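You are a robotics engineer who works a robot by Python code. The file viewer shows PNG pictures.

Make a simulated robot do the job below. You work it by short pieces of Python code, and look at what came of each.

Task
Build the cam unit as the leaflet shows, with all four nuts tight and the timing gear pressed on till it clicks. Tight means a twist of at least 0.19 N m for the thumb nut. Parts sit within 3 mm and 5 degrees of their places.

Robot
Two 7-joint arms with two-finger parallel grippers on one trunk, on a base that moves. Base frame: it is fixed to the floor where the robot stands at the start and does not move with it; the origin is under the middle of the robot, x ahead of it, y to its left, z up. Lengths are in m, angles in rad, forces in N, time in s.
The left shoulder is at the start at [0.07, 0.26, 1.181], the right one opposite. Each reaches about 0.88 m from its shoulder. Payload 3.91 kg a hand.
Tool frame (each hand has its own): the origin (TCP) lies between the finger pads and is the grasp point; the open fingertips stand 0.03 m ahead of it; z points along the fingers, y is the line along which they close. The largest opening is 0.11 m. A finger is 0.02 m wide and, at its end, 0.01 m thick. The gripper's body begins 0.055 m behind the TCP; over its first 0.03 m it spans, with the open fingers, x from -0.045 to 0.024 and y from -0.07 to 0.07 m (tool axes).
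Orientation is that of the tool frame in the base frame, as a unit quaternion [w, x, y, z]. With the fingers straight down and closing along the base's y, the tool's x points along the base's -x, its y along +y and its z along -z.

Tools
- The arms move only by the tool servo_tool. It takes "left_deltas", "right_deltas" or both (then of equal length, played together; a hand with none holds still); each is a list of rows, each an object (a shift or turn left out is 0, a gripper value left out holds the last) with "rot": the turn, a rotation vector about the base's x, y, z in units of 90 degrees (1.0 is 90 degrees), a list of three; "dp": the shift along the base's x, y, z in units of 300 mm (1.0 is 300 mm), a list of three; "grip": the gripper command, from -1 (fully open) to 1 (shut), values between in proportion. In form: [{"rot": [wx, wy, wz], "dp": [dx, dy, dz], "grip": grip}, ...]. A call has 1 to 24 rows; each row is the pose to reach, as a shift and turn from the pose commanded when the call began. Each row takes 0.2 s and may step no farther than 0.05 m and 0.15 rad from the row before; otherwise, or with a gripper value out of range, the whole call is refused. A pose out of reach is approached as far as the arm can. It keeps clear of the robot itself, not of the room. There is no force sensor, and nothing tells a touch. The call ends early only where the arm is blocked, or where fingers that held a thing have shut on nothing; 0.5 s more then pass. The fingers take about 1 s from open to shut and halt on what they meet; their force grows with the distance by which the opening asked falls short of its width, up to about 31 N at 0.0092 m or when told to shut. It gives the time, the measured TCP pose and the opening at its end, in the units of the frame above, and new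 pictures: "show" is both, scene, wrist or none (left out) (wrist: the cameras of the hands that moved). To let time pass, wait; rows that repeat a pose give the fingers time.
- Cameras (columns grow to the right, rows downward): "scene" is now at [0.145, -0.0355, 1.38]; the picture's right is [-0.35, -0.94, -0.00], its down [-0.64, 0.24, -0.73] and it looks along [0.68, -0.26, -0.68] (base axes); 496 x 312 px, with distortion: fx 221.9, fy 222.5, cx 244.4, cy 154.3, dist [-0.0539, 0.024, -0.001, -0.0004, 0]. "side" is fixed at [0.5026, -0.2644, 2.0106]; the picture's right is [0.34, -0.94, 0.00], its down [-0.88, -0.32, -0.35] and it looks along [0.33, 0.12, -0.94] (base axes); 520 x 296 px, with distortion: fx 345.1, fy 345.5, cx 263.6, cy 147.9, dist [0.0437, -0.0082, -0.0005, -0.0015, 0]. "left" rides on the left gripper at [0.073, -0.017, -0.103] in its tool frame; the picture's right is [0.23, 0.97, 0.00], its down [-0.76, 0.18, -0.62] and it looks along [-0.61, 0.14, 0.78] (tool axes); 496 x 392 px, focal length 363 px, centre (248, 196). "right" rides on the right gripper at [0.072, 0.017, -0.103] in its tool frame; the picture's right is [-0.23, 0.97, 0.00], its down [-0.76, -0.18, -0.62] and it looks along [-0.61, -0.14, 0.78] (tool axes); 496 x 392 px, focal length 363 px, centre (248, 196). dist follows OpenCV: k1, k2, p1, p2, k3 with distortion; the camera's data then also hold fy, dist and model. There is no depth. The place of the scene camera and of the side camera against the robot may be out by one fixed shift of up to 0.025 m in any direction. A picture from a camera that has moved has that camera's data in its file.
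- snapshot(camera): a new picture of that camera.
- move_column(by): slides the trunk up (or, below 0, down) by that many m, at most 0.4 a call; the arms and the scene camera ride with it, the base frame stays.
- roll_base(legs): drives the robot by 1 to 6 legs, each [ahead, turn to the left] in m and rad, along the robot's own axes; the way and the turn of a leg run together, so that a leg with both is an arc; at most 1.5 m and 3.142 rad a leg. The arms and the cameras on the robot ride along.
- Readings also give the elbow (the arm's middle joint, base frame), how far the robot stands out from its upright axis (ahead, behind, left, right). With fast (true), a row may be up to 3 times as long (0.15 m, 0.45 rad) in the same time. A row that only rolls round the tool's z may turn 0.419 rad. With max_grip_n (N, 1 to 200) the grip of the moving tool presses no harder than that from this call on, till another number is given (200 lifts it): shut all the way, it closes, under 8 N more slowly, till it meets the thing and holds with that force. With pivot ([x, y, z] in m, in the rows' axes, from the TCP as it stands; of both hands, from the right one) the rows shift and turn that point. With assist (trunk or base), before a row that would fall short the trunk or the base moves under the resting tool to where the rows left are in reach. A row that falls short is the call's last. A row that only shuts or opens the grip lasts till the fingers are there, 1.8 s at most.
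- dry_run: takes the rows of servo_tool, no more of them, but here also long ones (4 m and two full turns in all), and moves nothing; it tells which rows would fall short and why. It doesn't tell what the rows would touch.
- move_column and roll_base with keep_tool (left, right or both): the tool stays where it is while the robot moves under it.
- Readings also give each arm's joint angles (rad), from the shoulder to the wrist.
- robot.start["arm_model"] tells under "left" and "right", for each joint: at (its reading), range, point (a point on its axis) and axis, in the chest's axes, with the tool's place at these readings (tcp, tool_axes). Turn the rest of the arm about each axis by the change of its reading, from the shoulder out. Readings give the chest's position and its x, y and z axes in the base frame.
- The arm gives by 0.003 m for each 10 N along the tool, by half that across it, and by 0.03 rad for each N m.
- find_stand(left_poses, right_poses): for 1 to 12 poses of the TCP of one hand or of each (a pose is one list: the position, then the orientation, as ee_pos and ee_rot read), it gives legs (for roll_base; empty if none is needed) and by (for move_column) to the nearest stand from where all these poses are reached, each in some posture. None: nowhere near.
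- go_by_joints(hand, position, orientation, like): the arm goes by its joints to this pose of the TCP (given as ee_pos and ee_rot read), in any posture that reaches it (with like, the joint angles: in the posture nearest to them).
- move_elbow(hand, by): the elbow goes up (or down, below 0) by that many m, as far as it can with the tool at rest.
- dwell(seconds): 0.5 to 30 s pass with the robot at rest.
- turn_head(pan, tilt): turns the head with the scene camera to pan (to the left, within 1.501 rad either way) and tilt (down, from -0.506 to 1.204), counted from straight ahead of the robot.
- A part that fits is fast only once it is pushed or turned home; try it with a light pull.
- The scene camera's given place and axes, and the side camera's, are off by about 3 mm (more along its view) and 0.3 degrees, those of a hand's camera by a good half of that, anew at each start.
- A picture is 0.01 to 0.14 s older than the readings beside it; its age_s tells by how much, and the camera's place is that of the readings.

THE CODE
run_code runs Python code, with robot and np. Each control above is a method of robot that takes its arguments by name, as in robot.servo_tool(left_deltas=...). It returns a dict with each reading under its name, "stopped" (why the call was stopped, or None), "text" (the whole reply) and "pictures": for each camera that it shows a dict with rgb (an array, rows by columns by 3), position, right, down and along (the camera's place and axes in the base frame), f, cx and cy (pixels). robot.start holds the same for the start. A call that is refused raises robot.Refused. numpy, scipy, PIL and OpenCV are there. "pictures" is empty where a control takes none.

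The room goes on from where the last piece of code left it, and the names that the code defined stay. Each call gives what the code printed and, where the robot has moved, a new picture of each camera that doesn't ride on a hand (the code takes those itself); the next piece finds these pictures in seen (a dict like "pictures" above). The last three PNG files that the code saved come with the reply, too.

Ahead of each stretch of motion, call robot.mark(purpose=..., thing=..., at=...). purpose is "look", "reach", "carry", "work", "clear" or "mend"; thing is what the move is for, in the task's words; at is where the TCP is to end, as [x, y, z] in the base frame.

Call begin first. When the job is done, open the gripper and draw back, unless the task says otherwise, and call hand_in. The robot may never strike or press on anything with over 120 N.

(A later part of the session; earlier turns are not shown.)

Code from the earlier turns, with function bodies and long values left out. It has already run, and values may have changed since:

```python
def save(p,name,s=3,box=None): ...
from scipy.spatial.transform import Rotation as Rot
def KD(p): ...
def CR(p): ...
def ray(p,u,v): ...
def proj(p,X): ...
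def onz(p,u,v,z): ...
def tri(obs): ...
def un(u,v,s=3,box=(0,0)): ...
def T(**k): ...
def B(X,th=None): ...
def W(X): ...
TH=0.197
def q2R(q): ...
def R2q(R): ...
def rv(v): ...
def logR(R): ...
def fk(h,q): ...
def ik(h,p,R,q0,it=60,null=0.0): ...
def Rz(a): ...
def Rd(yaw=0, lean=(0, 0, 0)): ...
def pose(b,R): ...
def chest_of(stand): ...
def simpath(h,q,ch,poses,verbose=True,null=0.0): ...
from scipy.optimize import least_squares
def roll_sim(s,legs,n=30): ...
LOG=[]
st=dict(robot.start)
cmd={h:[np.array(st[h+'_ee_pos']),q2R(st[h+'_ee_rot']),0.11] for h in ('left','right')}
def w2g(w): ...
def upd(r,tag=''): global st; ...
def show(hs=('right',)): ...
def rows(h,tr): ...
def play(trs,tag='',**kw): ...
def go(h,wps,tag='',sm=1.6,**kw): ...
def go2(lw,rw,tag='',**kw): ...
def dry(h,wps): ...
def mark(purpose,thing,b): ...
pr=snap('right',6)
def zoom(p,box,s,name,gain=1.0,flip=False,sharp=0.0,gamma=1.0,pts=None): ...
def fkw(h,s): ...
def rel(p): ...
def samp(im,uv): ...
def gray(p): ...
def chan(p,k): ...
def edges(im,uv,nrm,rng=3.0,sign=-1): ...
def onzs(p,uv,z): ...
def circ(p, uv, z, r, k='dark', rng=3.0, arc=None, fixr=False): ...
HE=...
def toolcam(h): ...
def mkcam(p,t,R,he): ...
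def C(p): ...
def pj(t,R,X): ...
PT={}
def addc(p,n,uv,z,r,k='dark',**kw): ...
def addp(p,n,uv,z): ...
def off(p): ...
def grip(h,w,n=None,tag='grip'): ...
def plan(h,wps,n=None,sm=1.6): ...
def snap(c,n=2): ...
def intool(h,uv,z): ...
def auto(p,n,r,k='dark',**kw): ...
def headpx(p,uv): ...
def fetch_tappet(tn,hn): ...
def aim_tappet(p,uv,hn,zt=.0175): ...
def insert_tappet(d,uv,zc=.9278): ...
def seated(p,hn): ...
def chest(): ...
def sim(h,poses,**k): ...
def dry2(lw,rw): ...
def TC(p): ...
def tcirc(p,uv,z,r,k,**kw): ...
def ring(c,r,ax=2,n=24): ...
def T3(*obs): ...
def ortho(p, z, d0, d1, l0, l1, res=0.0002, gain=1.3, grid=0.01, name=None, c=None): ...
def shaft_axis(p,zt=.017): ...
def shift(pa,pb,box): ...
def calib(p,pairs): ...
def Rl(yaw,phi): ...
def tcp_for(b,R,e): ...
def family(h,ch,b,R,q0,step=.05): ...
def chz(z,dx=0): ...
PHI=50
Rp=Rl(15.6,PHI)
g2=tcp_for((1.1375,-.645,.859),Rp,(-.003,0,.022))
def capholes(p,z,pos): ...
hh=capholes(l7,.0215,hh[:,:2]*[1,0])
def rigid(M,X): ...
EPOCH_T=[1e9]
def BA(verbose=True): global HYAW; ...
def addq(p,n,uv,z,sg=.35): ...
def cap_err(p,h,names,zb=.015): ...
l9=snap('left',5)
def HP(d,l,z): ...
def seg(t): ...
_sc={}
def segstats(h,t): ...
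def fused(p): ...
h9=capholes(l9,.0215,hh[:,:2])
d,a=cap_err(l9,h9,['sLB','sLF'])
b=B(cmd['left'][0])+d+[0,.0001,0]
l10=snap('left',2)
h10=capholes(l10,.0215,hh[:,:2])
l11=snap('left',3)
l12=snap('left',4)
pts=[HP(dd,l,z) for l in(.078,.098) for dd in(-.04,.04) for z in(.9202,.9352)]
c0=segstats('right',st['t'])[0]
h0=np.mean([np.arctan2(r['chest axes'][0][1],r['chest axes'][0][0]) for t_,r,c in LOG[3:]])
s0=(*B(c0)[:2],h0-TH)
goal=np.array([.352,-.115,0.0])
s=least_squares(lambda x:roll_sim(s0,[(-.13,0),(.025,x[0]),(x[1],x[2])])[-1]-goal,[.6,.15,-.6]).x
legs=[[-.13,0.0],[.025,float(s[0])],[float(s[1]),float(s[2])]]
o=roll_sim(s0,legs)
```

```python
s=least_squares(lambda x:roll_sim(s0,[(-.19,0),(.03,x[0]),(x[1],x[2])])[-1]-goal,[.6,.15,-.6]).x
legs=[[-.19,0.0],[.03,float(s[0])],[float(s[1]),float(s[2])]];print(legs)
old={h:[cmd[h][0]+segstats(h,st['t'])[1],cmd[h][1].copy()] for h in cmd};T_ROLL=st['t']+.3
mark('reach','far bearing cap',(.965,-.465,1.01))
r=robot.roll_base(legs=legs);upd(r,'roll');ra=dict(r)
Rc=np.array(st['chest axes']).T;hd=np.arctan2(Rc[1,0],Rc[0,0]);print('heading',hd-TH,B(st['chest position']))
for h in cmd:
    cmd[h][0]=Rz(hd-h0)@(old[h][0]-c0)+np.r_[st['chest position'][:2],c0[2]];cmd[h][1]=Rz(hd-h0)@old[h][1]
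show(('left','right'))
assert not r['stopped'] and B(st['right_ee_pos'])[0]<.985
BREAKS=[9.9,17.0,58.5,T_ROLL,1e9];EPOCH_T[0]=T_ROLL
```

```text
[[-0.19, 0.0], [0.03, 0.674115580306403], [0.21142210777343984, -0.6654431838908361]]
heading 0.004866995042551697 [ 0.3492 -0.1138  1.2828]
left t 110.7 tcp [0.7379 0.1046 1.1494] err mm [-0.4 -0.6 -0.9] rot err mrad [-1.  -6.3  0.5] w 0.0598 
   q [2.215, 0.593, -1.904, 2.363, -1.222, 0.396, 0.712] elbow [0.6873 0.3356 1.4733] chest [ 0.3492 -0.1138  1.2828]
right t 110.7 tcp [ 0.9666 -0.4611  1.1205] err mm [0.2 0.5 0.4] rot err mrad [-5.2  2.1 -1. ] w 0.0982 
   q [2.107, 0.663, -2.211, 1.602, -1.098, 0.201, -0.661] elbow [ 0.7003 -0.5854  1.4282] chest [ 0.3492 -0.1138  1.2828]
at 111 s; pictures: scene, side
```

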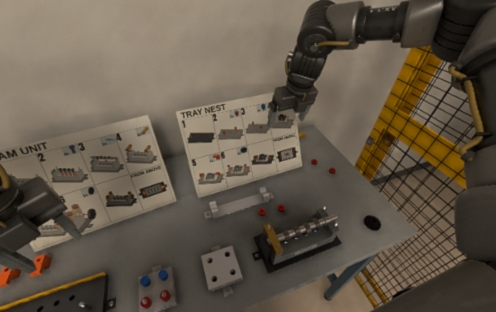

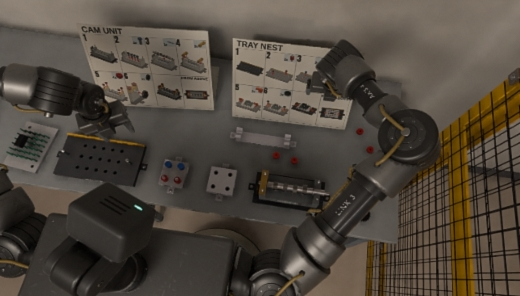

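```python
p26=snap('right',3)
q=sim('right',[('lane',(1.045,-.671,1.10),Rp)])
assert B(chest()[1]@fk('right',q)[2][3]+chest()[0])[1]>-.74
mark('reach','far bearing cap',g2)
go('right',[((1.045,-.671,1.10),Rp,.102,.035)],'lane',sm=2.2)
def column(by):
    r=robot.move_column(by=by)
    for h in cmd: cmd[h][0]=cmd[h][0]+[0,0,by]
    global COLZ;COLZ+=by;upd(r,'col');show(('right',));assert not r['stopped']
COLZ=c0[2];COLH=[(0,COLZ)]
t_=st['t']+.2;column(-.11);COLH.append((t_,COLZ))
def colz(t): return [z for a,z in COLH if a<t][-1]
def segstats(h,t):
    a,b=seg(t);L=[(r,c) for tag,r,c in LOG if a<r['t']<b and not r['stopped'] and tag not in('roll',) and not tag.startswith('!')];key=(h,a,len(L),2)
    if key not in _sc:
        A=[r for tag,r,c in LOG if (r['t']>T_ROLL if a>100 else 9.9<r['t']<T_ROLL)]
        cp=np.mean([np.array(r['chest position'])-[0,0,colz(r['t'])] for r in A],0);D=[];last=None
        for r,c in L:
            if last is None or np.linalg.norm(c[h][0]-last)>1e-4:
                s=dict(r);s['chest position']=cp+[0,0,colz(r['t'])];D+=[r[h+'_ee_pos']-c[h][0],fkw(h,s)[0]-c[h][0]]
            last=c[h][0]
        _sc[key]=cp,(np.median(D,0) if len(D)>3 else None)
    return _sc[key][0]+[0,0,colz(t)],_sc[key][1]
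p27=snap('right',4);off(p27);save(p27,'a.png');save(p26,'b.png',2)
```

```text
lane     err 0.0000 q [ 1.9   1.08 -2.25  1.25 -0.35  0.25 -1.43] elbow [ 0.617 -0.695  1.33 ] j5 [ 0.843 -0.708  1.268] lmin -0.710
right t 112.9 tcp [ 1.0446 -0.6722  1.1006] err mm [-0.4 -1.2  0.6] rot err mrad [-5.2 -0.5  0.6] w 0.1011 
   q [1.854, 1.1, -2.133, 1.246, -0.421, 0.234, -1.487] elbow [ 0.6158 -0.6984  1.3205] chest [ 0.3498 -0.1138  1.2814]
right t 114.9 tcp [ 1.0451 -0.6702  0.991 ] err mm [0.1 0.8 1. ] rot err mrad [-6.2  0.3 -2.4] w 0.1011 
   q [1.88, 1.093, -2.176, 1.25, -0.4, 0.237, -1.466] elbow [ 0.6173 -0.696   1.2135] chest [ 0.3495 -0.1144  1.1714]
tool [ 1.0447 -0.6711  0.9917] -cmd mm [-0.3486 -0.0687  1.7106] mrad [-5.1056 -1.4402 -2.2813]
at 115 s; pictures: scene, side, a.png, b.png
```

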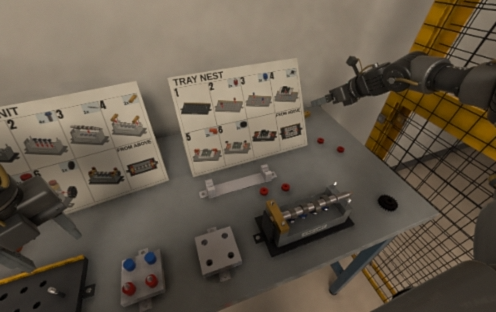

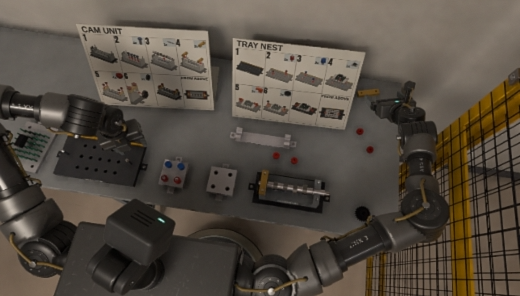

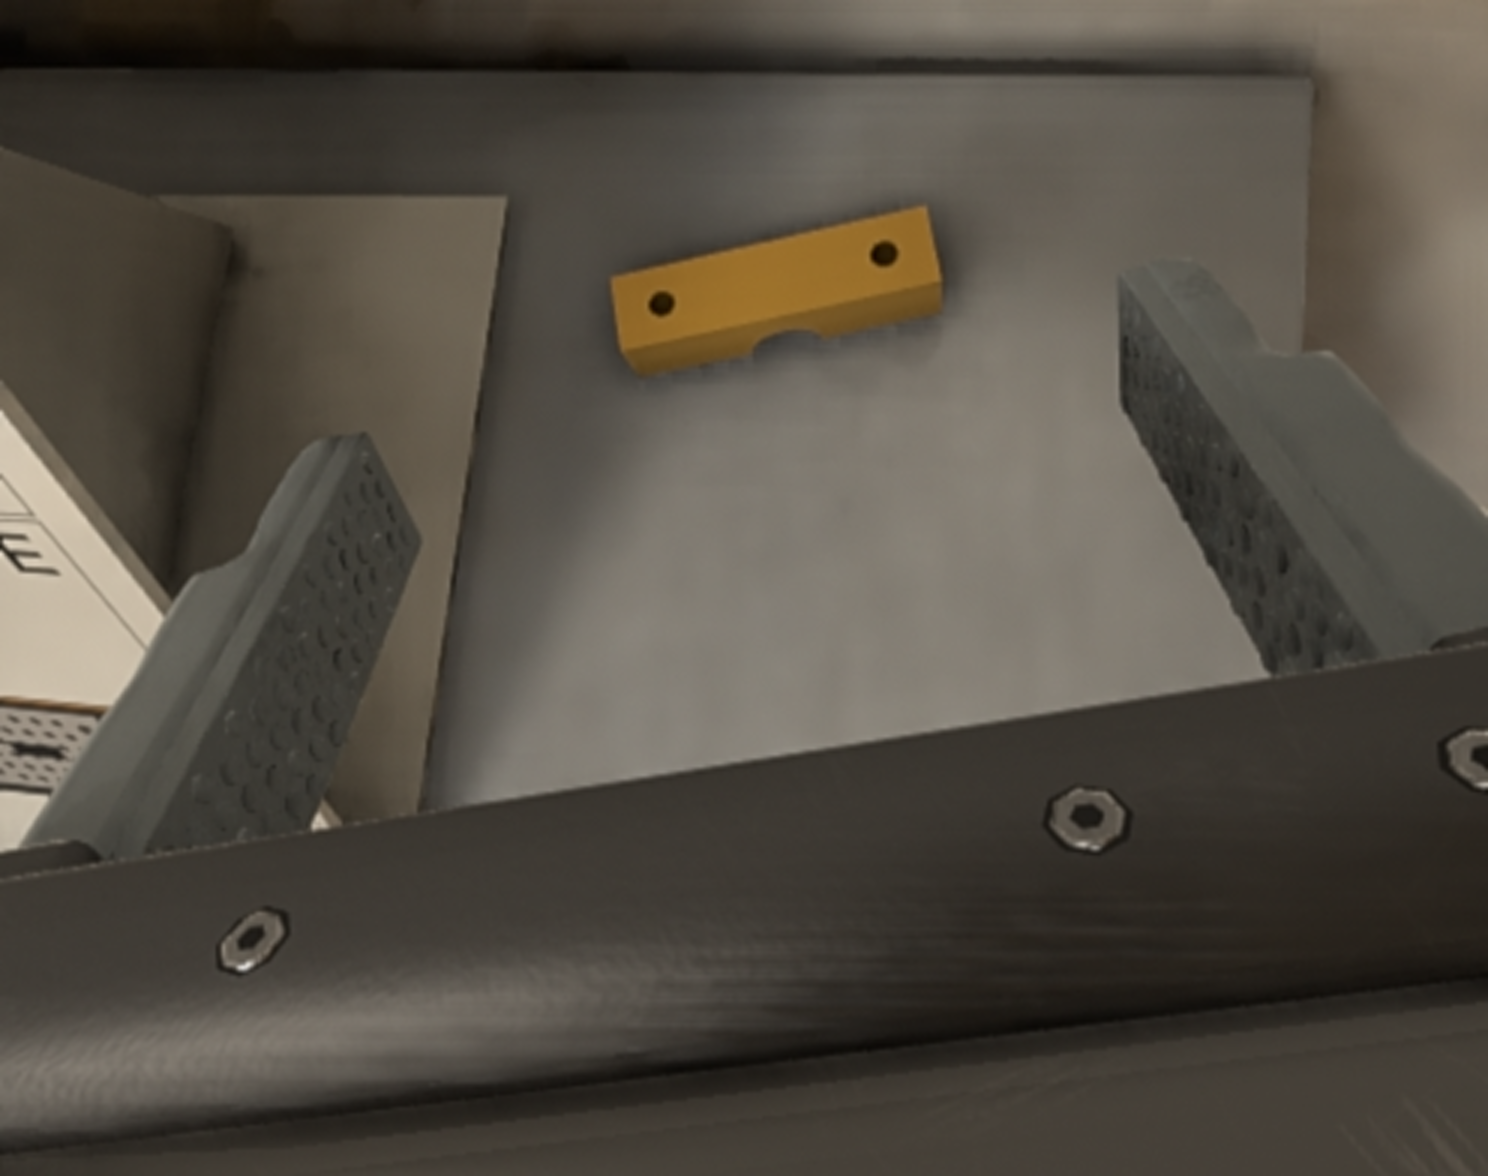

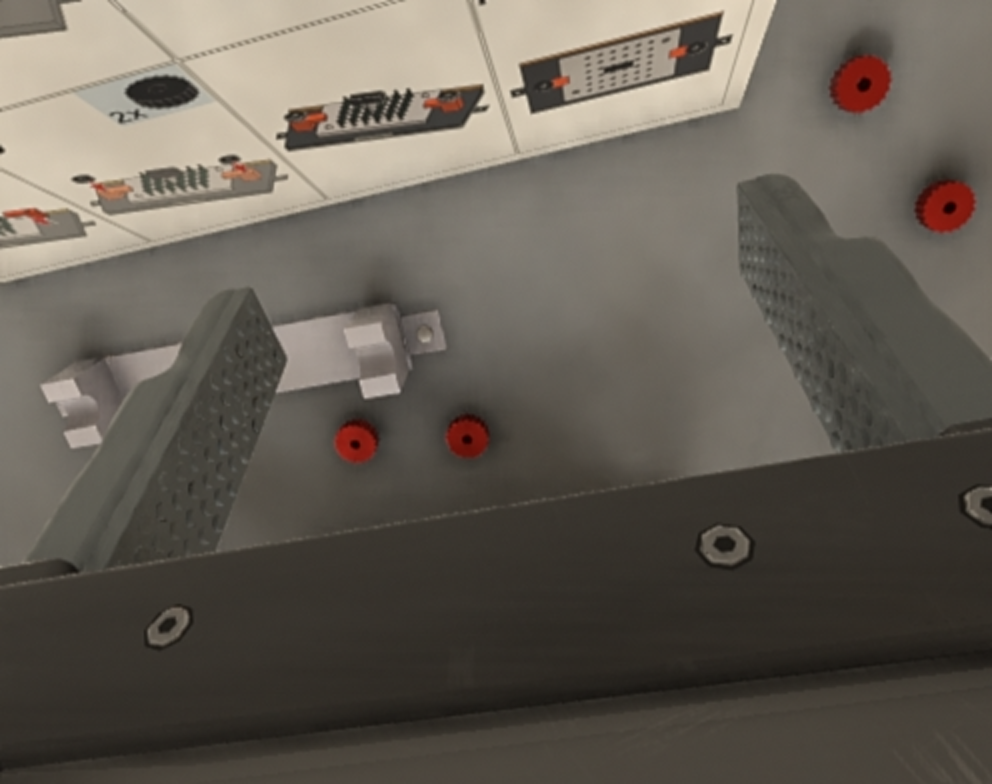

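```python
for n,uv in [('n1',(355,444)),('n2',(467,439)),('n3',(863,85)),('n4',(949,208))]: addc(p26,n,un(*uv,2),.8635,.0028,'-R',rng=2)
BA('ns');off(p26);off(p27)
a=circ(C(p27),un(662,304),.8663,.0033,'-R')[1];b=circ(C(p27),un(884,254),.8663,.0033,'-R')[1]
c2=(a+b)/2;y2=np.degrees(np.arctan2(*(a-b)[1::-1]))-90;print(c2,y2,np.linalg.norm(a-b))
print('foot',B(onz(C(p27),*un(506,197),.852)),B(onz(C(p27),*un(425,800),.852)))
Rp=Rl(y2,PHI);f=np.array([np.cos(np.radians(y2)),np.sin(np.radians(y2)),0]);g2=c2-.0155*f;g2[2]=.8795
wp=[(g2-.012*f+[0,0,.04],Rp,.1,.028),(g2+[0,0,.02],None,None,.014),(g2,None,None,.008)]
dry('right',wp);sim('right',[('g',g2,Rp)])
```

```text
n1 (array([177.0828, 221.8177]), array([ 0.8337, -0.3348,  0.8635]), np.float64(0.00272), 5e-05)
n2 (array([233.0942, 219.3286]), array([ 0.8249, -0.4009,  0.8635]), np.float64(0.00276), 3e-05)
n3 (array([431.583 ,  41.9075]), array([ 0.9724, -0.6245,  0.8635]), np.float64(0.00289), 5e-05)
n4 (array([474.4134, 103.5263]), array([ 0.9069, -0.6642,  0.8635]), np.float64(0.00279), 4e-05)
cost 108.7 HE [-0.31 -0.02  2.17 -0.72  0.5   0.38 -0.1   0.12  0.77  2.03 -3.7  -3.35] odo [-1.4  1.8 -1.3 -0.5  0.1 -0.6 -0.   0.1] housing [ 0.7099 -0.3968  0.    ] -0.3855473651823559
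big []
n1 [ 0.8337 -0.3347  0.8635] [0.7 0.7 0.7]
n2 [ 0.8249 -0.4008  0.8635] [0.7 0.7 0.7]
n3 [ 0.9724 -0.6245  0.8635] [0.7 0.7 0.7]
n4 [ 0.9069 -0.6641  0.8635] [0.7 0.8 0.7]
sLB [ 0.7384 -0.309   0.9488] [0.8 0.8 0.5]
sLF [ 0.6825 -0.3086  0.9487] [0.8 0.8 0.5]
sRB [ 0.7373 -0.4851  0.9487] [0.7 0.7 0.5]
sRF [ 0.6813 -0.4846  0.9488] [0.7 0.8 0.5]
tool [ 0.966  -0.4614  1.1212] -cmd mm [-0.4796  0.1766  1.0209] mrad [-4.8288  1.2955 -1.508 ]
tool [ 1.0447 -0.6711  0.9917] -cmd mm [-0.3486 -0.0687  1.7106] mrad [-5.1056 -1.4402 -2.2813]
[ 1.1385 -0.6457  0.8663] 15.651009982749173 0.055886739486002354
foot [ 1.1669 -0.5658  0.852 ] [ 1.0027 -0.5712  0.852 ]
right 10 rows: every row is in reach
g        err 0.0000 q [ 1.48  0.77 -2.11  0.7  -0.14  0.41 -1.38] elbow [ 0.709 -0.617  1.128] j5 [ 0.919 -0.675  1.043] lmin -0.707
at 115 s; pictures: scene, side
```

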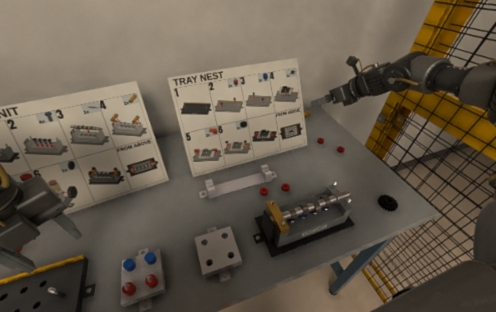

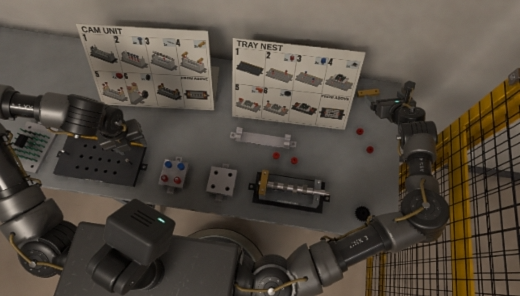

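```python
go('right',wp,'down cap2',sm=2)
p28=snap('right',3);off(p28)
def cap2holes(p,guess,z):
    o=[circ(C(p),proj(C(p),g)[0],z,.0033,'-R',rng=4) for g in guess];t,R=C(p)['tool'];X=np.array([W(k[1]) for k in o])
    print('holes',B(X),'pitch',np.linalg.norm(X[0]-X[1]),'r',[k[2] for k in o],'\n tool mm',((X-t)@R*1e3).round(2));return (X-t)@R
h28=cap2holes(p28,W(np.array([a,b])),.8663)
assert abs(h28.mean(0)[1])<.003
grip('right',0.0,200)
p29=snap('right',3);off(p29);t,R=C(p29)['tool'];h29=cap2holes(p29,(h28-[0,h28.mean(0)[1],0])@R.T+t,.8663)
save(np.hstack([x['rgb'][:260] for x in (p28,p29)]),'a.png',2)
```

```text
right t 117.3 tcp [ 1.1233 -0.6491  0.8794] err mm [-0.3  0.8 -0.1] rot err mrad [-4.3  1.3  2.5] w 0.1011 
   q [1.475, 0.775, -2.087, 0.714, -0.164, 0.401, -1.407] elbow [ 0.7074 -0.6188  1.1306] chest [ 0.3498 -0.1146  1.1714]
tool [ 1.1233 -0.6493  0.8801] -cmd mm [-0.2697  0.6128  0.6462] mrad [-4.3271 -0.1541 -0.2395]
holes [[ 1.131  -0.6185  0.8663]
 [ 1.1462 -0.6723  0.8663]] pitch 0.05589139618393455 r [np.float64(0.00336), np.float64(0.00338)] 
 tool mm [[ -0.45 -27.6   20.8 ]
 [ -0.52  28.29  21.08]]
right t 119.4 tcp [ 1.1224 -0.6496  0.8815] err mm [-1.2  0.2  2. ] rot err mrad [-3.5  2.2  0.3] w 0.0798 
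   q [1.48, 0.778, -2.089, 0.721, -0.169, 0.398, -1.407] elbow [ 0.7068 -0.618   1.1292] chest [ 0.3508 -0.115   1.1718]
tool [ 1.1229 -0.6495  0.8808] -cmd mm [-0.7131  0.4294  1.3222] mrad [-5.0327  2.1652 -1.5525]
holes [[ 1.1305 -0.6181  0.8663]
 [ 1.1458 -0.6723  0.8663]] pitch 0.05630006130539264 r [np.float64(0.00339), np.float64(0.00338)] 
 tool mm [[ -0.83 -28.25  21.33]
 [ -0.89  28.05  21.63]]
at 119 s; pictures: scene, side, a.png
```

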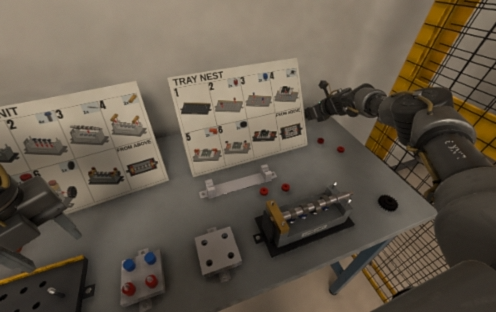

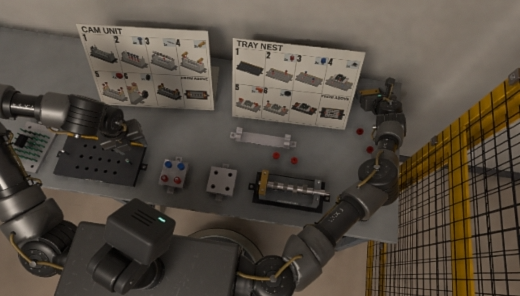

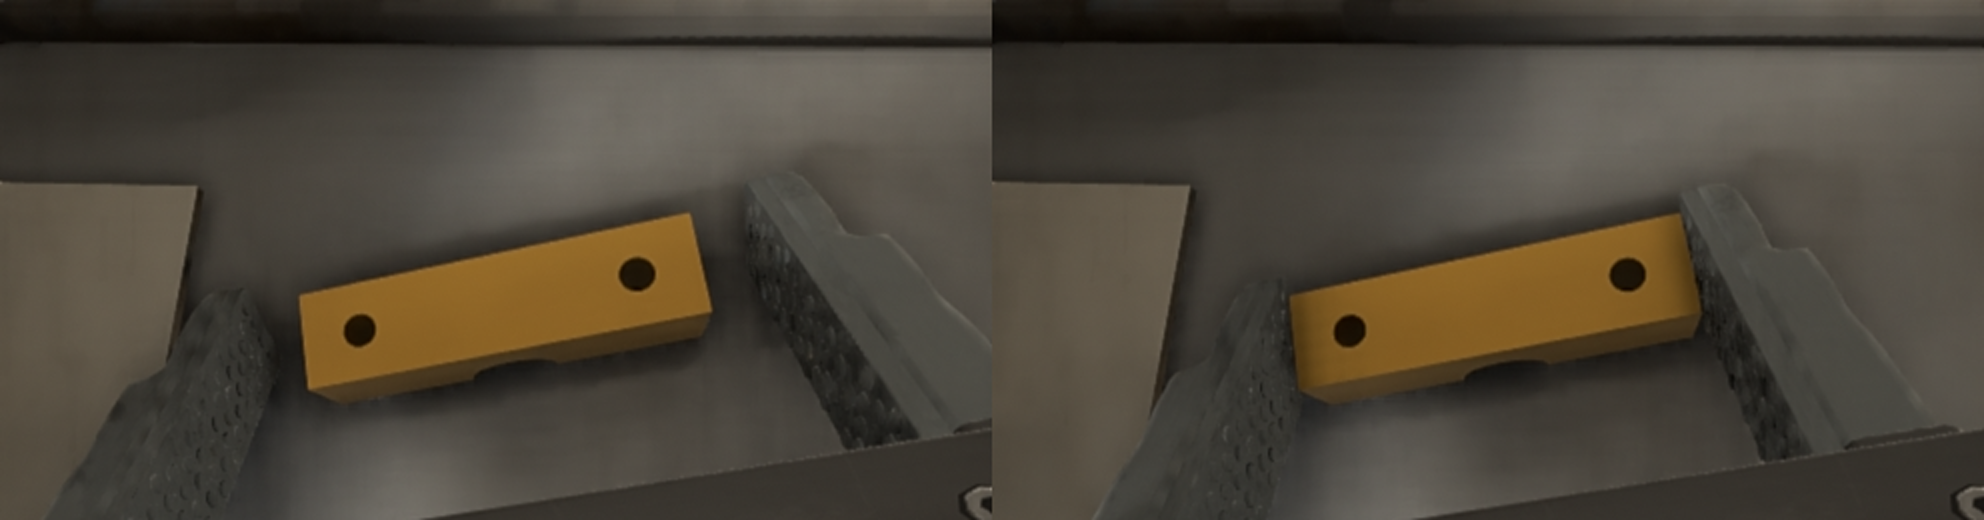

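```python
Rq=Rl(89.6,PHI)
mark('carry','far bearing cap',(.7093,-.5006,.95))
t_=st['t']+.2;column(.19);COLH.append((t_,COLZ))
q=sim('right',[('a',(.97,-.60,1.07),Rl(35,PHI)),('b',(.7093,-.543,1.005),Rq),('c',(.7093,-.50,.95),Rq)])
p30=snap('right',2);print(shift(p29,p30,(165,155,195,178)),shift(p29,p30,(300,125,335,150)))
```

```text
right t 122.3 tcp [ 1.1237 -0.6498  1.0711] err mm [0.1 0.1 1.6] rot err mrad [-3.5  2.2  0.3] w 0.0798 
   q [1.48, 0.775, -2.101, 0.716, -0.157, 0.403, -1.396] elbow [ 0.7068 -0.6207  1.3211] chest [ 0.3493 -0.1155  1.3611]
a        err 0.0000 q [ 1.67  1.18 -2.22  1.46 -0.16  0.3  -1.7 ] elbow [ 0.591 -0.714  1.359] j5 [ 0.793 -0.696  1.242] lmin -0.714
b        err 0.0000 q [ 1.81  1.38 -2.54  1.76 -0.48  0.73 -2.68] elbow [ 0.516 -0.743  1.357] j5 [ 0.685 -0.703  1.2  ] lmin -0.743
c        err 0.0000 q [ 1.55  1.24 -2.51  1.76 -0.2   0.62 -2.59] elbow [ 0.562 -0.727  1.333] j5 [ 0.684 -0.669  1.142] lmin -0.739
[-0.05 -0.05  1.  ] [0.05 0.05 0.99]
at 122 s; pictures: scene, side
```

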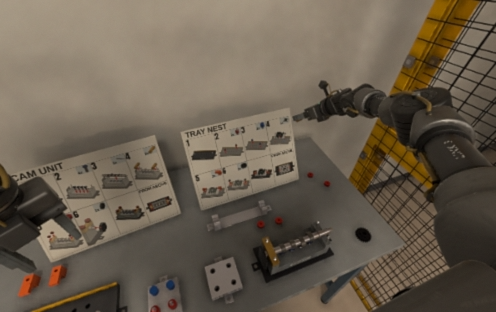

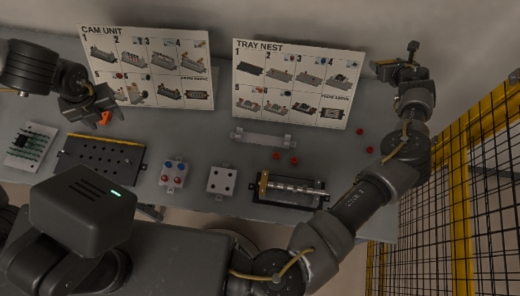

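```python
wp=[((1.0,-.645,1.06),Rl(24,PHI),None,.035),((.7093,-.543,1.005),Rq,None,.035)]
dry('right',wp+[(.7093,-.50,.99),(.7093,-.50,.95)])
go('right',wp,'carry cap2',sm=2.2);print(st['stands out'])
p31=snap('right',4);off(p31);print(shift(p29,p31,(165,155,195,178)),shift(p29,p31,(300,125,335,150)))
zoom(p31,(0,0,496,290),3,'a.png',1.3,pts=proj(C(p31),np.array([PT['sRF'],PT['sRB']])))
```

```text
right 16 rows: every row is in reach
right t 125.8 tcp [ 0.71   -0.544   1.0068] err mm [ 0.7 -1.   1.8] rot err mrad [-2.6 -6.8 -7.4] w 0.0798 
   q [1.58, 1.422, -2.229, 1.756, -0.607, 0.707, -2.724] elbow [ 0.5043 -0.7426  1.3442] chest [ 0.3504 -0.1153  1.3613]
[0.469, 0.284, 0.521, 0.697]
tool [ 0.7092 -0.5435  1.0063] -cmd mm [-0.1188 -0.4906  1.3286] mrad [-3.0606 -5.3749 -7.6645]
[0.05 0.25 0.97] [0.05 0.25 0.98]
at 126 s; pictures: scene, side, a.png
```

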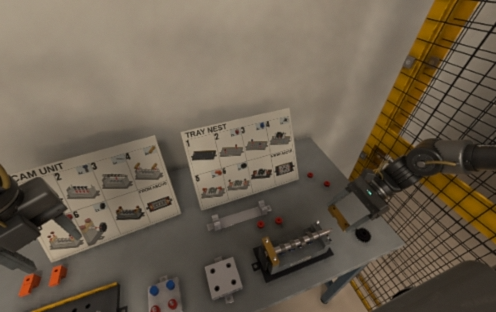

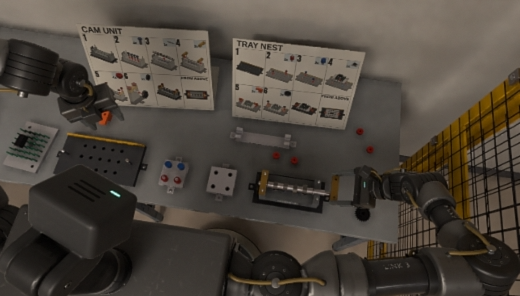

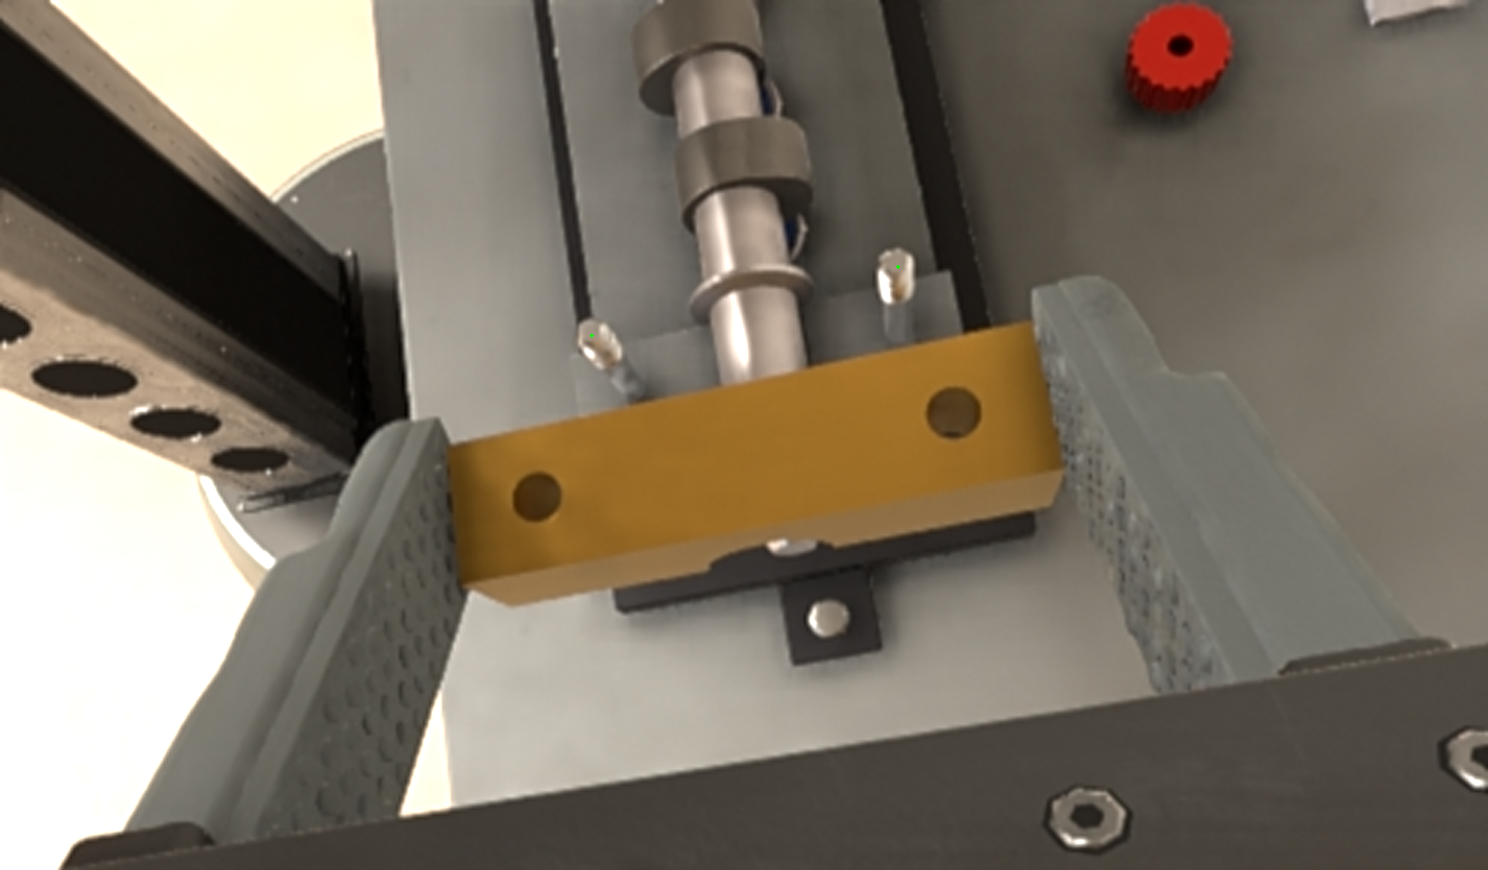

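```python
def studzoom(p,names,name='a.png',w=16,s=20):
    ims=[];bx=[]
    for n in names:
        u,v=proj(C(p),PT[n])[0].round().astype(int);u=max(u,w);v=max(v,w);bx.append((u-w,v-w))
        ims.append(zoom(p,(u-w,v-w,u+w,v+w),s,None,1.0,sharp=.5,pts=proj(C(p),np.vstack([ring(PT[n]-[0,0,.001],.003),PT[n]]))))
    save(np.hstack(ims),name,1);return bx
auto(p31,'n2',.0028,'-R',rng=2.5);addq(p31,'pRBi',un(950,269),.92)
addc(p31,'scR',un(828,618),.856,.005,'g',rng=2);addc(pr,'scR',un(392,174),.856,.005,'g',rng=2)
BA('s');off(p31);bx=studzoom(p31,['sRF','sRB']);print(bx)
```

```text
n2 (array([393.0126,  14.7856]), array([ 0.8239, -0.4006,  0.8635]), np.float64(0.00289), 4e-05)
scR (array([275.5163, 205.5884]), array([ 0.7083, -0.528 ,  0.856 ]), np.float64(0.00477), 0.00014)
scR (array([130.3844,  57.7214]), array([ 0.7088, -0.5283,  0.856 ]), np.float64(0.00498), 0.00019)
cost 116.6 HE [-0.44 -0.15  2.07  0.4   0.99  0.86 -0.14  0.09  0.76  2.2  -3.49 -3.24] odo [-1.2  1.6 -1.3 -0.5 -0.1 -0.1 -0.1 -0.2] housing [ 0.7098 -0.3962  0.    ] -0.37992315673417837
big []
sLB [ 0.7383 -0.3085  0.9487] [0.5 0.5 0.5]
sLF [ 0.6824 -0.3081  0.9487] [0.5 0.6 0.5]
sRB [ 0.7372 -0.4845  0.9487] [0.5 0.5 0.5]
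sRF [ 0.6812 -0.484   0.9487] [0.5 0.5 0.5]
scR [ 0.7086 -0.5281  0.855 ] [0.5 0.5 1. ]
tool [ 0.7094 -0.5439  1.0064] -cmd mm [ 0.0694 -0.9033  1.4435] mrad [-2.7936 -6.1243 -8.0441]
[(np.int64(180), np.int64(94)), (np.int64(282), np.int64(71))]
at 126 s; pictures: a.png
```

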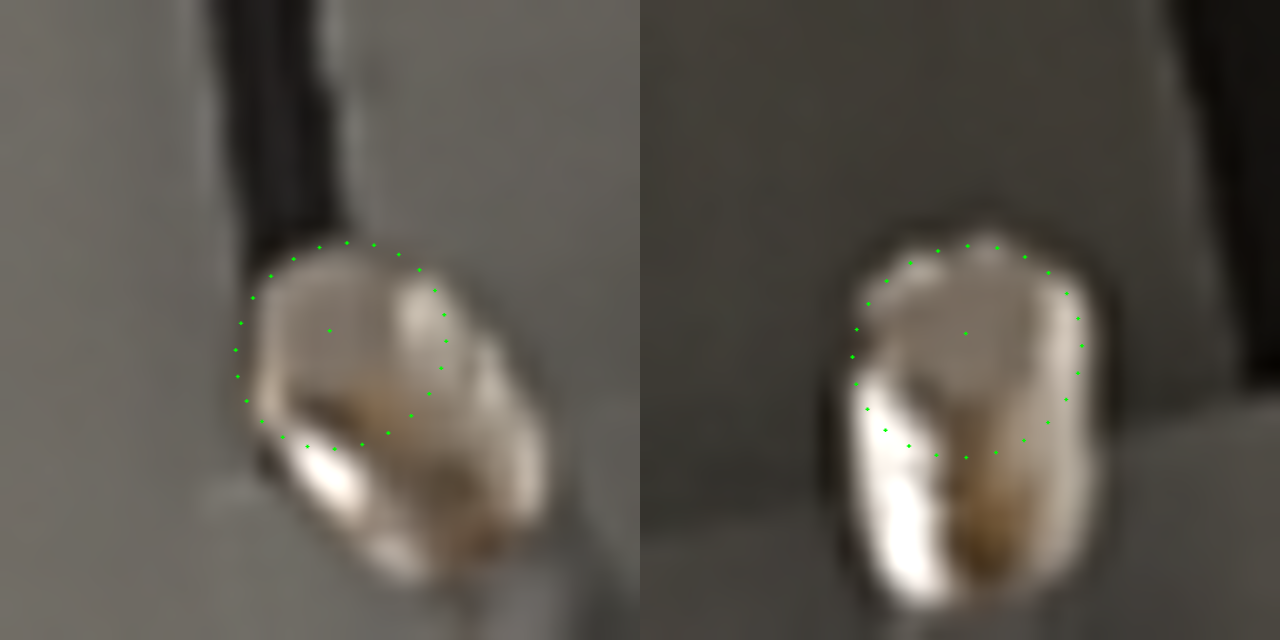

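```python
addq(p31,'sRF',un(340,333,20,bx[0]),.9487);addq(p31,'sRB',un(968-640,331,20,bx[1]),.9487);BA(False)
# the cap in the tool frame, scaled to the true 56 mm pitch
t,R=C(p29)['tool'];h29=cap2holes(p29,h29@R.T+t,.8663);o_=HE['right'][0];h29=o_+(h29-o_)*.056/np.linalg.norm(h29[0]-h29[1]);up29=R.T@[0,0,1]
hb=h29-.016*up29
def cap_fix(p):
    t,R=C(p)['tool'];X=hb@R.T+t;S=np.array([PT['sRF'],PT['sRB']]);print('stud-hole mm',B(S-X)*1e3)
    Rc=Rot.align_vectors([(S[1]-S[0])/.056,[0,0,1]],[(X[1]-X[0])/.056,R@up29])[0].as_matrix();print('rot mrad',B(logR(Rc))*1e3)
    return B(S.mean(0)-(t+Rc@R@hb.mean(0))),Rc
d,Rc=cap_fix(p31);b=B(cmd['right'][0])+d;print(b)
go('right',[((b[0],b[1]-.006,b[2]+.017),Rc@cmd['right'][1],None,.016),((b[0],b[1],b[2]+.005),None,None,.006)],'hover cap2',sm=2)
p32=snap('right',4);off(p32)
pts=[HP(dd,-l,z) for l in(.078,.098) for dd in(-.04,.04) for z in(.9202,)]
zoom(p32,(0,0,496,290),3,'a.png',1.3,pts=proj(C(p32),np.array(pts+[PT['scR']])))
```

```text
cost 117.7 HE [-0.44 -0.16  2.07  0.38  1.04  0.86 -0.14  0.08  0.77  2.17 -3.45 -3.25] odo [-1.2  1.6 -1.3 -0.5 -0.  -0.1 -0.2  0.1] housing [ 0.7098 -0.3962  0.    ] -0.36408881511961644
big []
holes [[ 1.1305 -0.6184  0.8663]
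 [ 1.1458 -0.6725  0.8663]] pitch 0.05628322549184392 r [np.float64(0.00339), np.float64(0.00338)] 
 tool mm [[ -0.81 -28.26  21.3 ]
 [ -0.9   28.02  21.57]]
stud-hole mm [[ -0.3335  44.0183 -28.09  ]
 [ -0.3713  44.2195 -28.2112]]
rot mrad [-0.6822  2.0346  3.5856]
[ 0.7091 -0.4989  0.9769]
right t 127.6 tcp [ 0.709  -0.4999  0.9839] err mm [-0.1 -1.1  2. ] rot err mrad [-3.  -7.3 -4. ] w 0.0798 
   q [1.473, 1.356, -2.215, 1.829, -0.463, 0.592, -2.642] elbow [ 0.5239 -0.7371  1.3331] chest [ 0.3502 -0.1152  1.3613]
tool [ 0.7086 -0.4997  0.9834] -cmd mm [-0.4563 -0.8733  1.542 ] mrad [-3.2911 -7.9024 -3.6969]
at 128 s; pictures: scene, side, a.png
```

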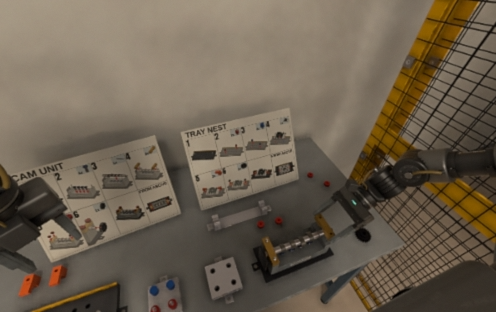

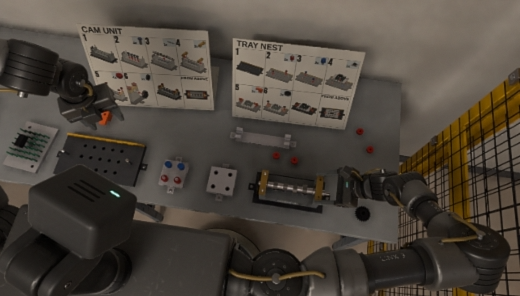

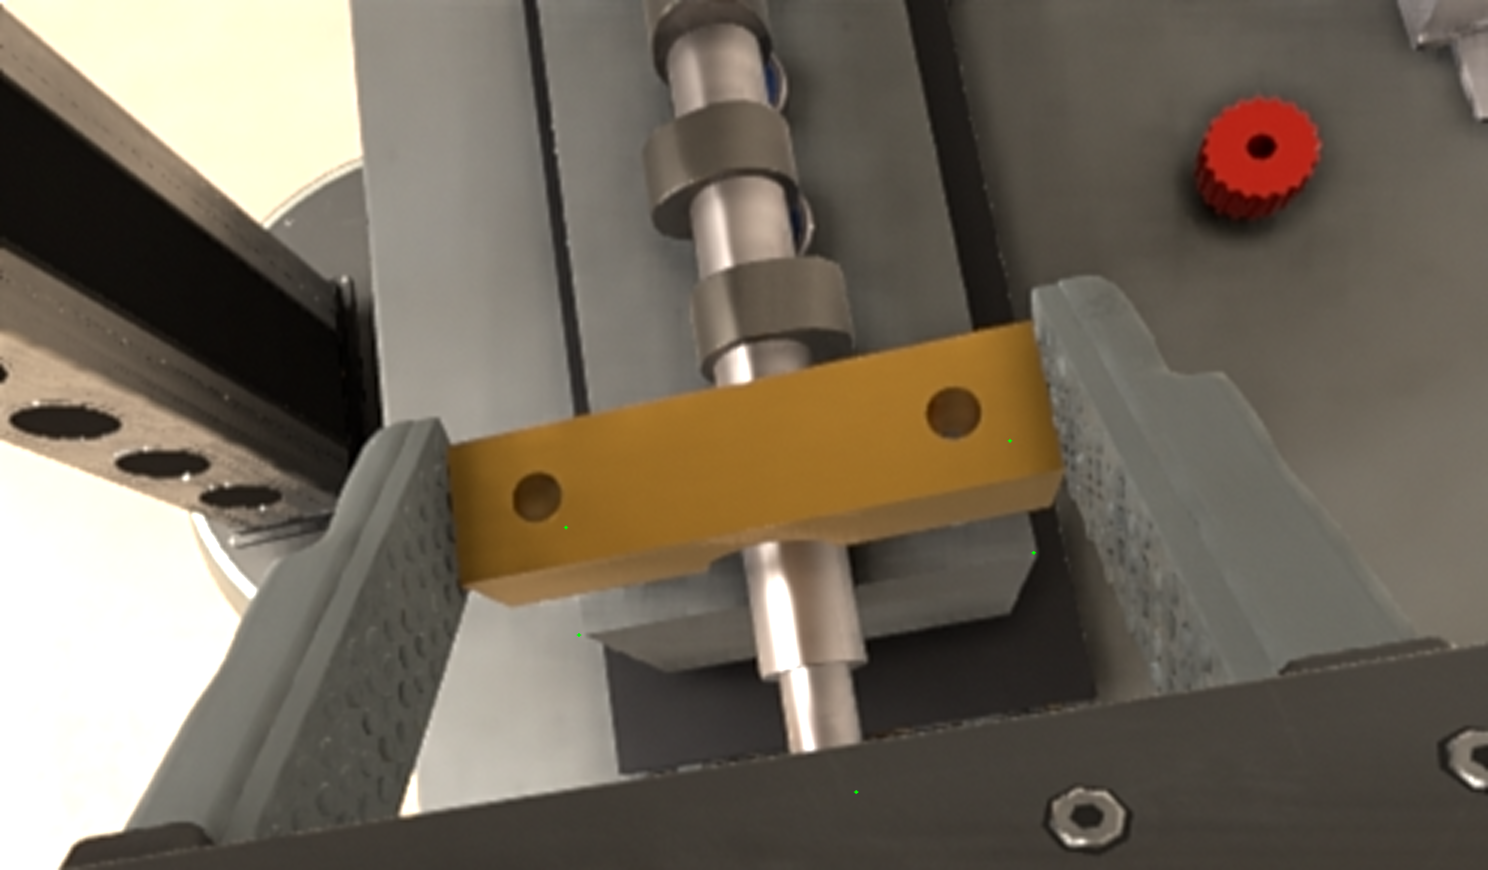

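```python
auto(p32,'n2',.0028,'-R',rng=2.5);addp(p32,'pRFo',un(584,633),.92);addp(p32,'pRBo',un(1036,553),.92);BA(False);off(p32)
d,Rc=cap_fix(p32);b=B(cmd['right'][0])+d;print(d);assert np.hypot(*d[:2])<.0015
def capslip(p): return np.array([shift(p32,p,(148,142,165,160)),shift(p32,p,(335,102,352,122)),shift(p32,p,(338,148,358,166))])
go('right',[((b[0],b[1],b[2]+.002),Rc@cmd['right'][1],None,.003),((b[0],b[1],b[2]-.004),None,None,.003)],'enter cap2')
p33=snap('right',2);off(p33);s=capslip(p33);print(s)
if abs(s[:,:2]).max()<.8 and st['right_ee_pos'][2]-cmd['right'][0][2]<.0035:
    go('right',[((b[0],b[1],b[2]-.0285),None,None,.006)],'seat cap2')
p34=snap('right',3);off(p34);print(capslip(p34))
save(np.vstack([zoom(x,(110,70,420,240),4,None,1.2) for x in(p33,p34)]),'a.png',1)
```

```text
n2 (array([419.9306,  48.4346]), array([ 0.8252, -0.4006,  0.863 ]), np.float64(0.00301), 3e-05)
cost 120.7 HE [-0.44 -0.16  2.06  0.46  1.02  0.88 -0.14  0.07  0.77  2.19 -3.39 -3.28] odo [-1.2  1.6 -1.4 -0.5  0.2 -0.1 -0.3 -0.2] housing [ 0.7101 -0.3963  0.    ] -0.37453184259067324
big []
tool [ 0.7083 -0.4998  0.9837] -cmd mm [-0.787  -0.9857  1.8856] mrad [-3.219  -7.9866 -3.673 ]
stud-hole mm [[ 1.0802  0.0847 -5.4239]
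 [ 1.0458 -0.1754 -5.5365]]
rot mrad [ 0.4476  1.8554 -4.6491]
[ 0.001  -0.0001 -0.0055]
right t 128.9 tcp [ 0.7091 -0.4992  0.9743] err mm [-1.  -0.3  1.9] rot err mrad [-2.6 -0.3  1.7] w 0.0798 
   q [1.442, 1.332, -2.217, 1.801, -0.436, 0.602, -2.639] elbow [ 0.5334 -0.7341  1.3307] chest [ 0.3503 -0.1152  1.3612]
tool [ 0.7097 -0.4995  0.9738] -cmd mm [-0.4304 -0.5761  1.4029] mrad [-2.1659 -0.606   1.9409]
[[ 0.05  0.05  1.  ]
 [ 0.05 -0.05  0.99]
 [-0.05  0.05  0.91]]
right t 130.4 tcp [ 0.7094 -0.4988  0.9513] err mm [-0.7  0.1  3.4] rot err mrad [ 1.1 -7.7 -0.1] w 0.0798 
   q [1.368, 1.293, -2.22, 1.749, -0.361, 0.609, -2.653] elbow [ 0.5434 -0.7307  1.3165] chest [ 0.3478 -0.114   1.3623]
tool [ 0.7098 -0.4993  0.9504] -cmd mm [-0.2747 -0.4054  2.5641] mrad [ 0.5402 -8.9182  0.8146]
[[-0.35 -0.15  0.96]
 [ 0.15 -0.05  0.97]
 [-0.15 -0.15  0.79]]
at 130 s; pictures: scene, side, a.png
```

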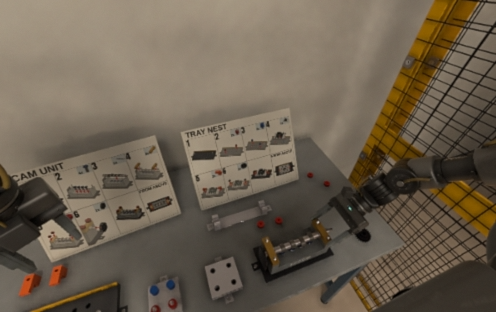

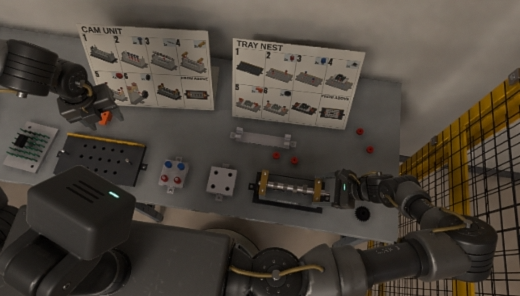

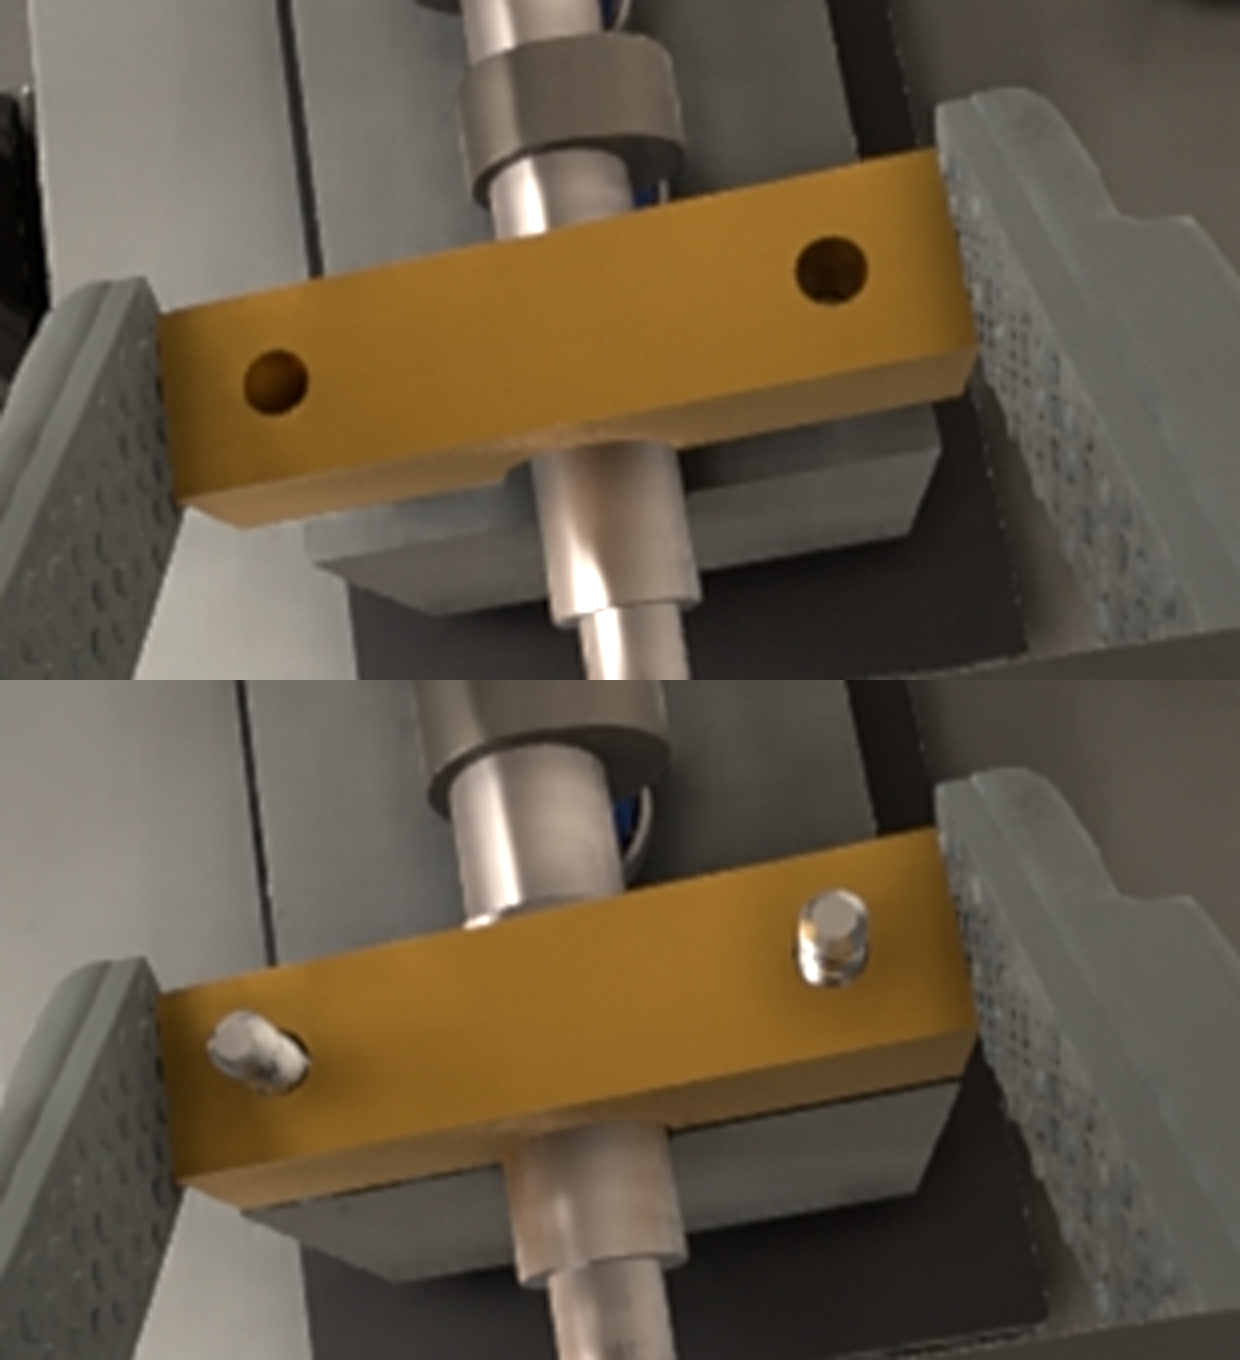

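```python
LOG[-1]=('!'+LOG[-1][0],)+LOG[-1][1:]
b=B(cmd['right'][0]);mark('clear','far bearing cap',(b[0],b[1],1.0))
grip('right',.098)
p35=snap('right',3)
n=B(PT['n2']);co=B(segstats('right',st['t'])[1]);print('cmd offset',co)
Y=320
q=sim('right',[('up',(b[0],b[1]+.005,.995),Rq),('n2',(n[0],n[1],.93),Rd(Y)),('LF',(.6826,-.308,1.0),Rd(350))])
mark('reach','thumb nut',(n[0],n[1],.884))
wp=[((b[0],b[1]+.005,.995),None,None,.02),((.80,-.42,.995),Rd(Y-8,(8,0,0)),.05,.03),((n[0]-co[0],n[1]-co[1],.96),Rd(Y),.044,.025),((n[0]-co[0],n[1]-co[1],.915),None,None,.02)]
dry('right',wp)
go('right',wp,'pre n2',sm=2.2)
p36=snap('right',3);off(p36);o=auto(p36,'n2',.003,'-R',rng=4)
zoom(p35,(110,70,420,260),4,'a.png',1.2);save(p36,'b.png',2)
```

```text
right t 130.9 tcp [ 0.7102 -0.4985  0.9495] err mm [0.  0.4 1.6] rot err mrad [  0.8 -10.4  -7.6] w 0.0979 
   q [1.36, 1.295, -2.218, 1.751, -0.351, 0.602, -2.648] elbow [ 0.5421 -0.732   1.3152] chest [ 0.3501 -0.1153  1.3623]
cmd offset [-0.     -0.0006  0.0015]
up       err 0.0000 q [ 1.49  1.37 -2.19  1.86 -0.49  0.58 -2.62] elbow [ 0.523 -0.74   1.336] j5 [ 0.688 -0.665  1.187] lmin -0.740
n2       err 0.0000 q [ 1.59  0.58 -2.29  1.79 -0.87 -0.12 -2.86] elbow [ 0.751 -0.562  1.349] j5 [ 0.834 -0.404  1.197] lmin -0.735
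LF       err 0.0000 q [ 1.7   0.35 -2.26  2.39 -1.02 -0.36 -2.65] elbow [ 0.785 -0.482  1.388] j5 [ 0.709 -0.299  1.263] lmin -0.561
right 16 rows: every row is in reach
right t 134.9 tcp [ 0.8246 -0.3996  0.9163] err mm [-0.5  0.2  1.3] rot err mrad [ 3.6 -1.7  0. ] w 0.046 
   q [1.522, 0.606, -2.211, 1.756, -0.915, -0.152, -2.899] elbow [ 0.7449 -0.5672  1.3285] chest [ 0.3499 -0.1147  1.3624]
tool [ 0.8245 -0.4002  0.9167] -cmd mm [-0.6717 -0.3378  1.7371] mrad [ 2.2477 -1.1469  0.2594]
n2 (array([245.5371, 117.3573]), array([ 0.8257, -0.402 ,  0.8629]), np.float64(0.00314), 3e-05)
at 135 s; pictures: scene, side, a.png, b.png
```

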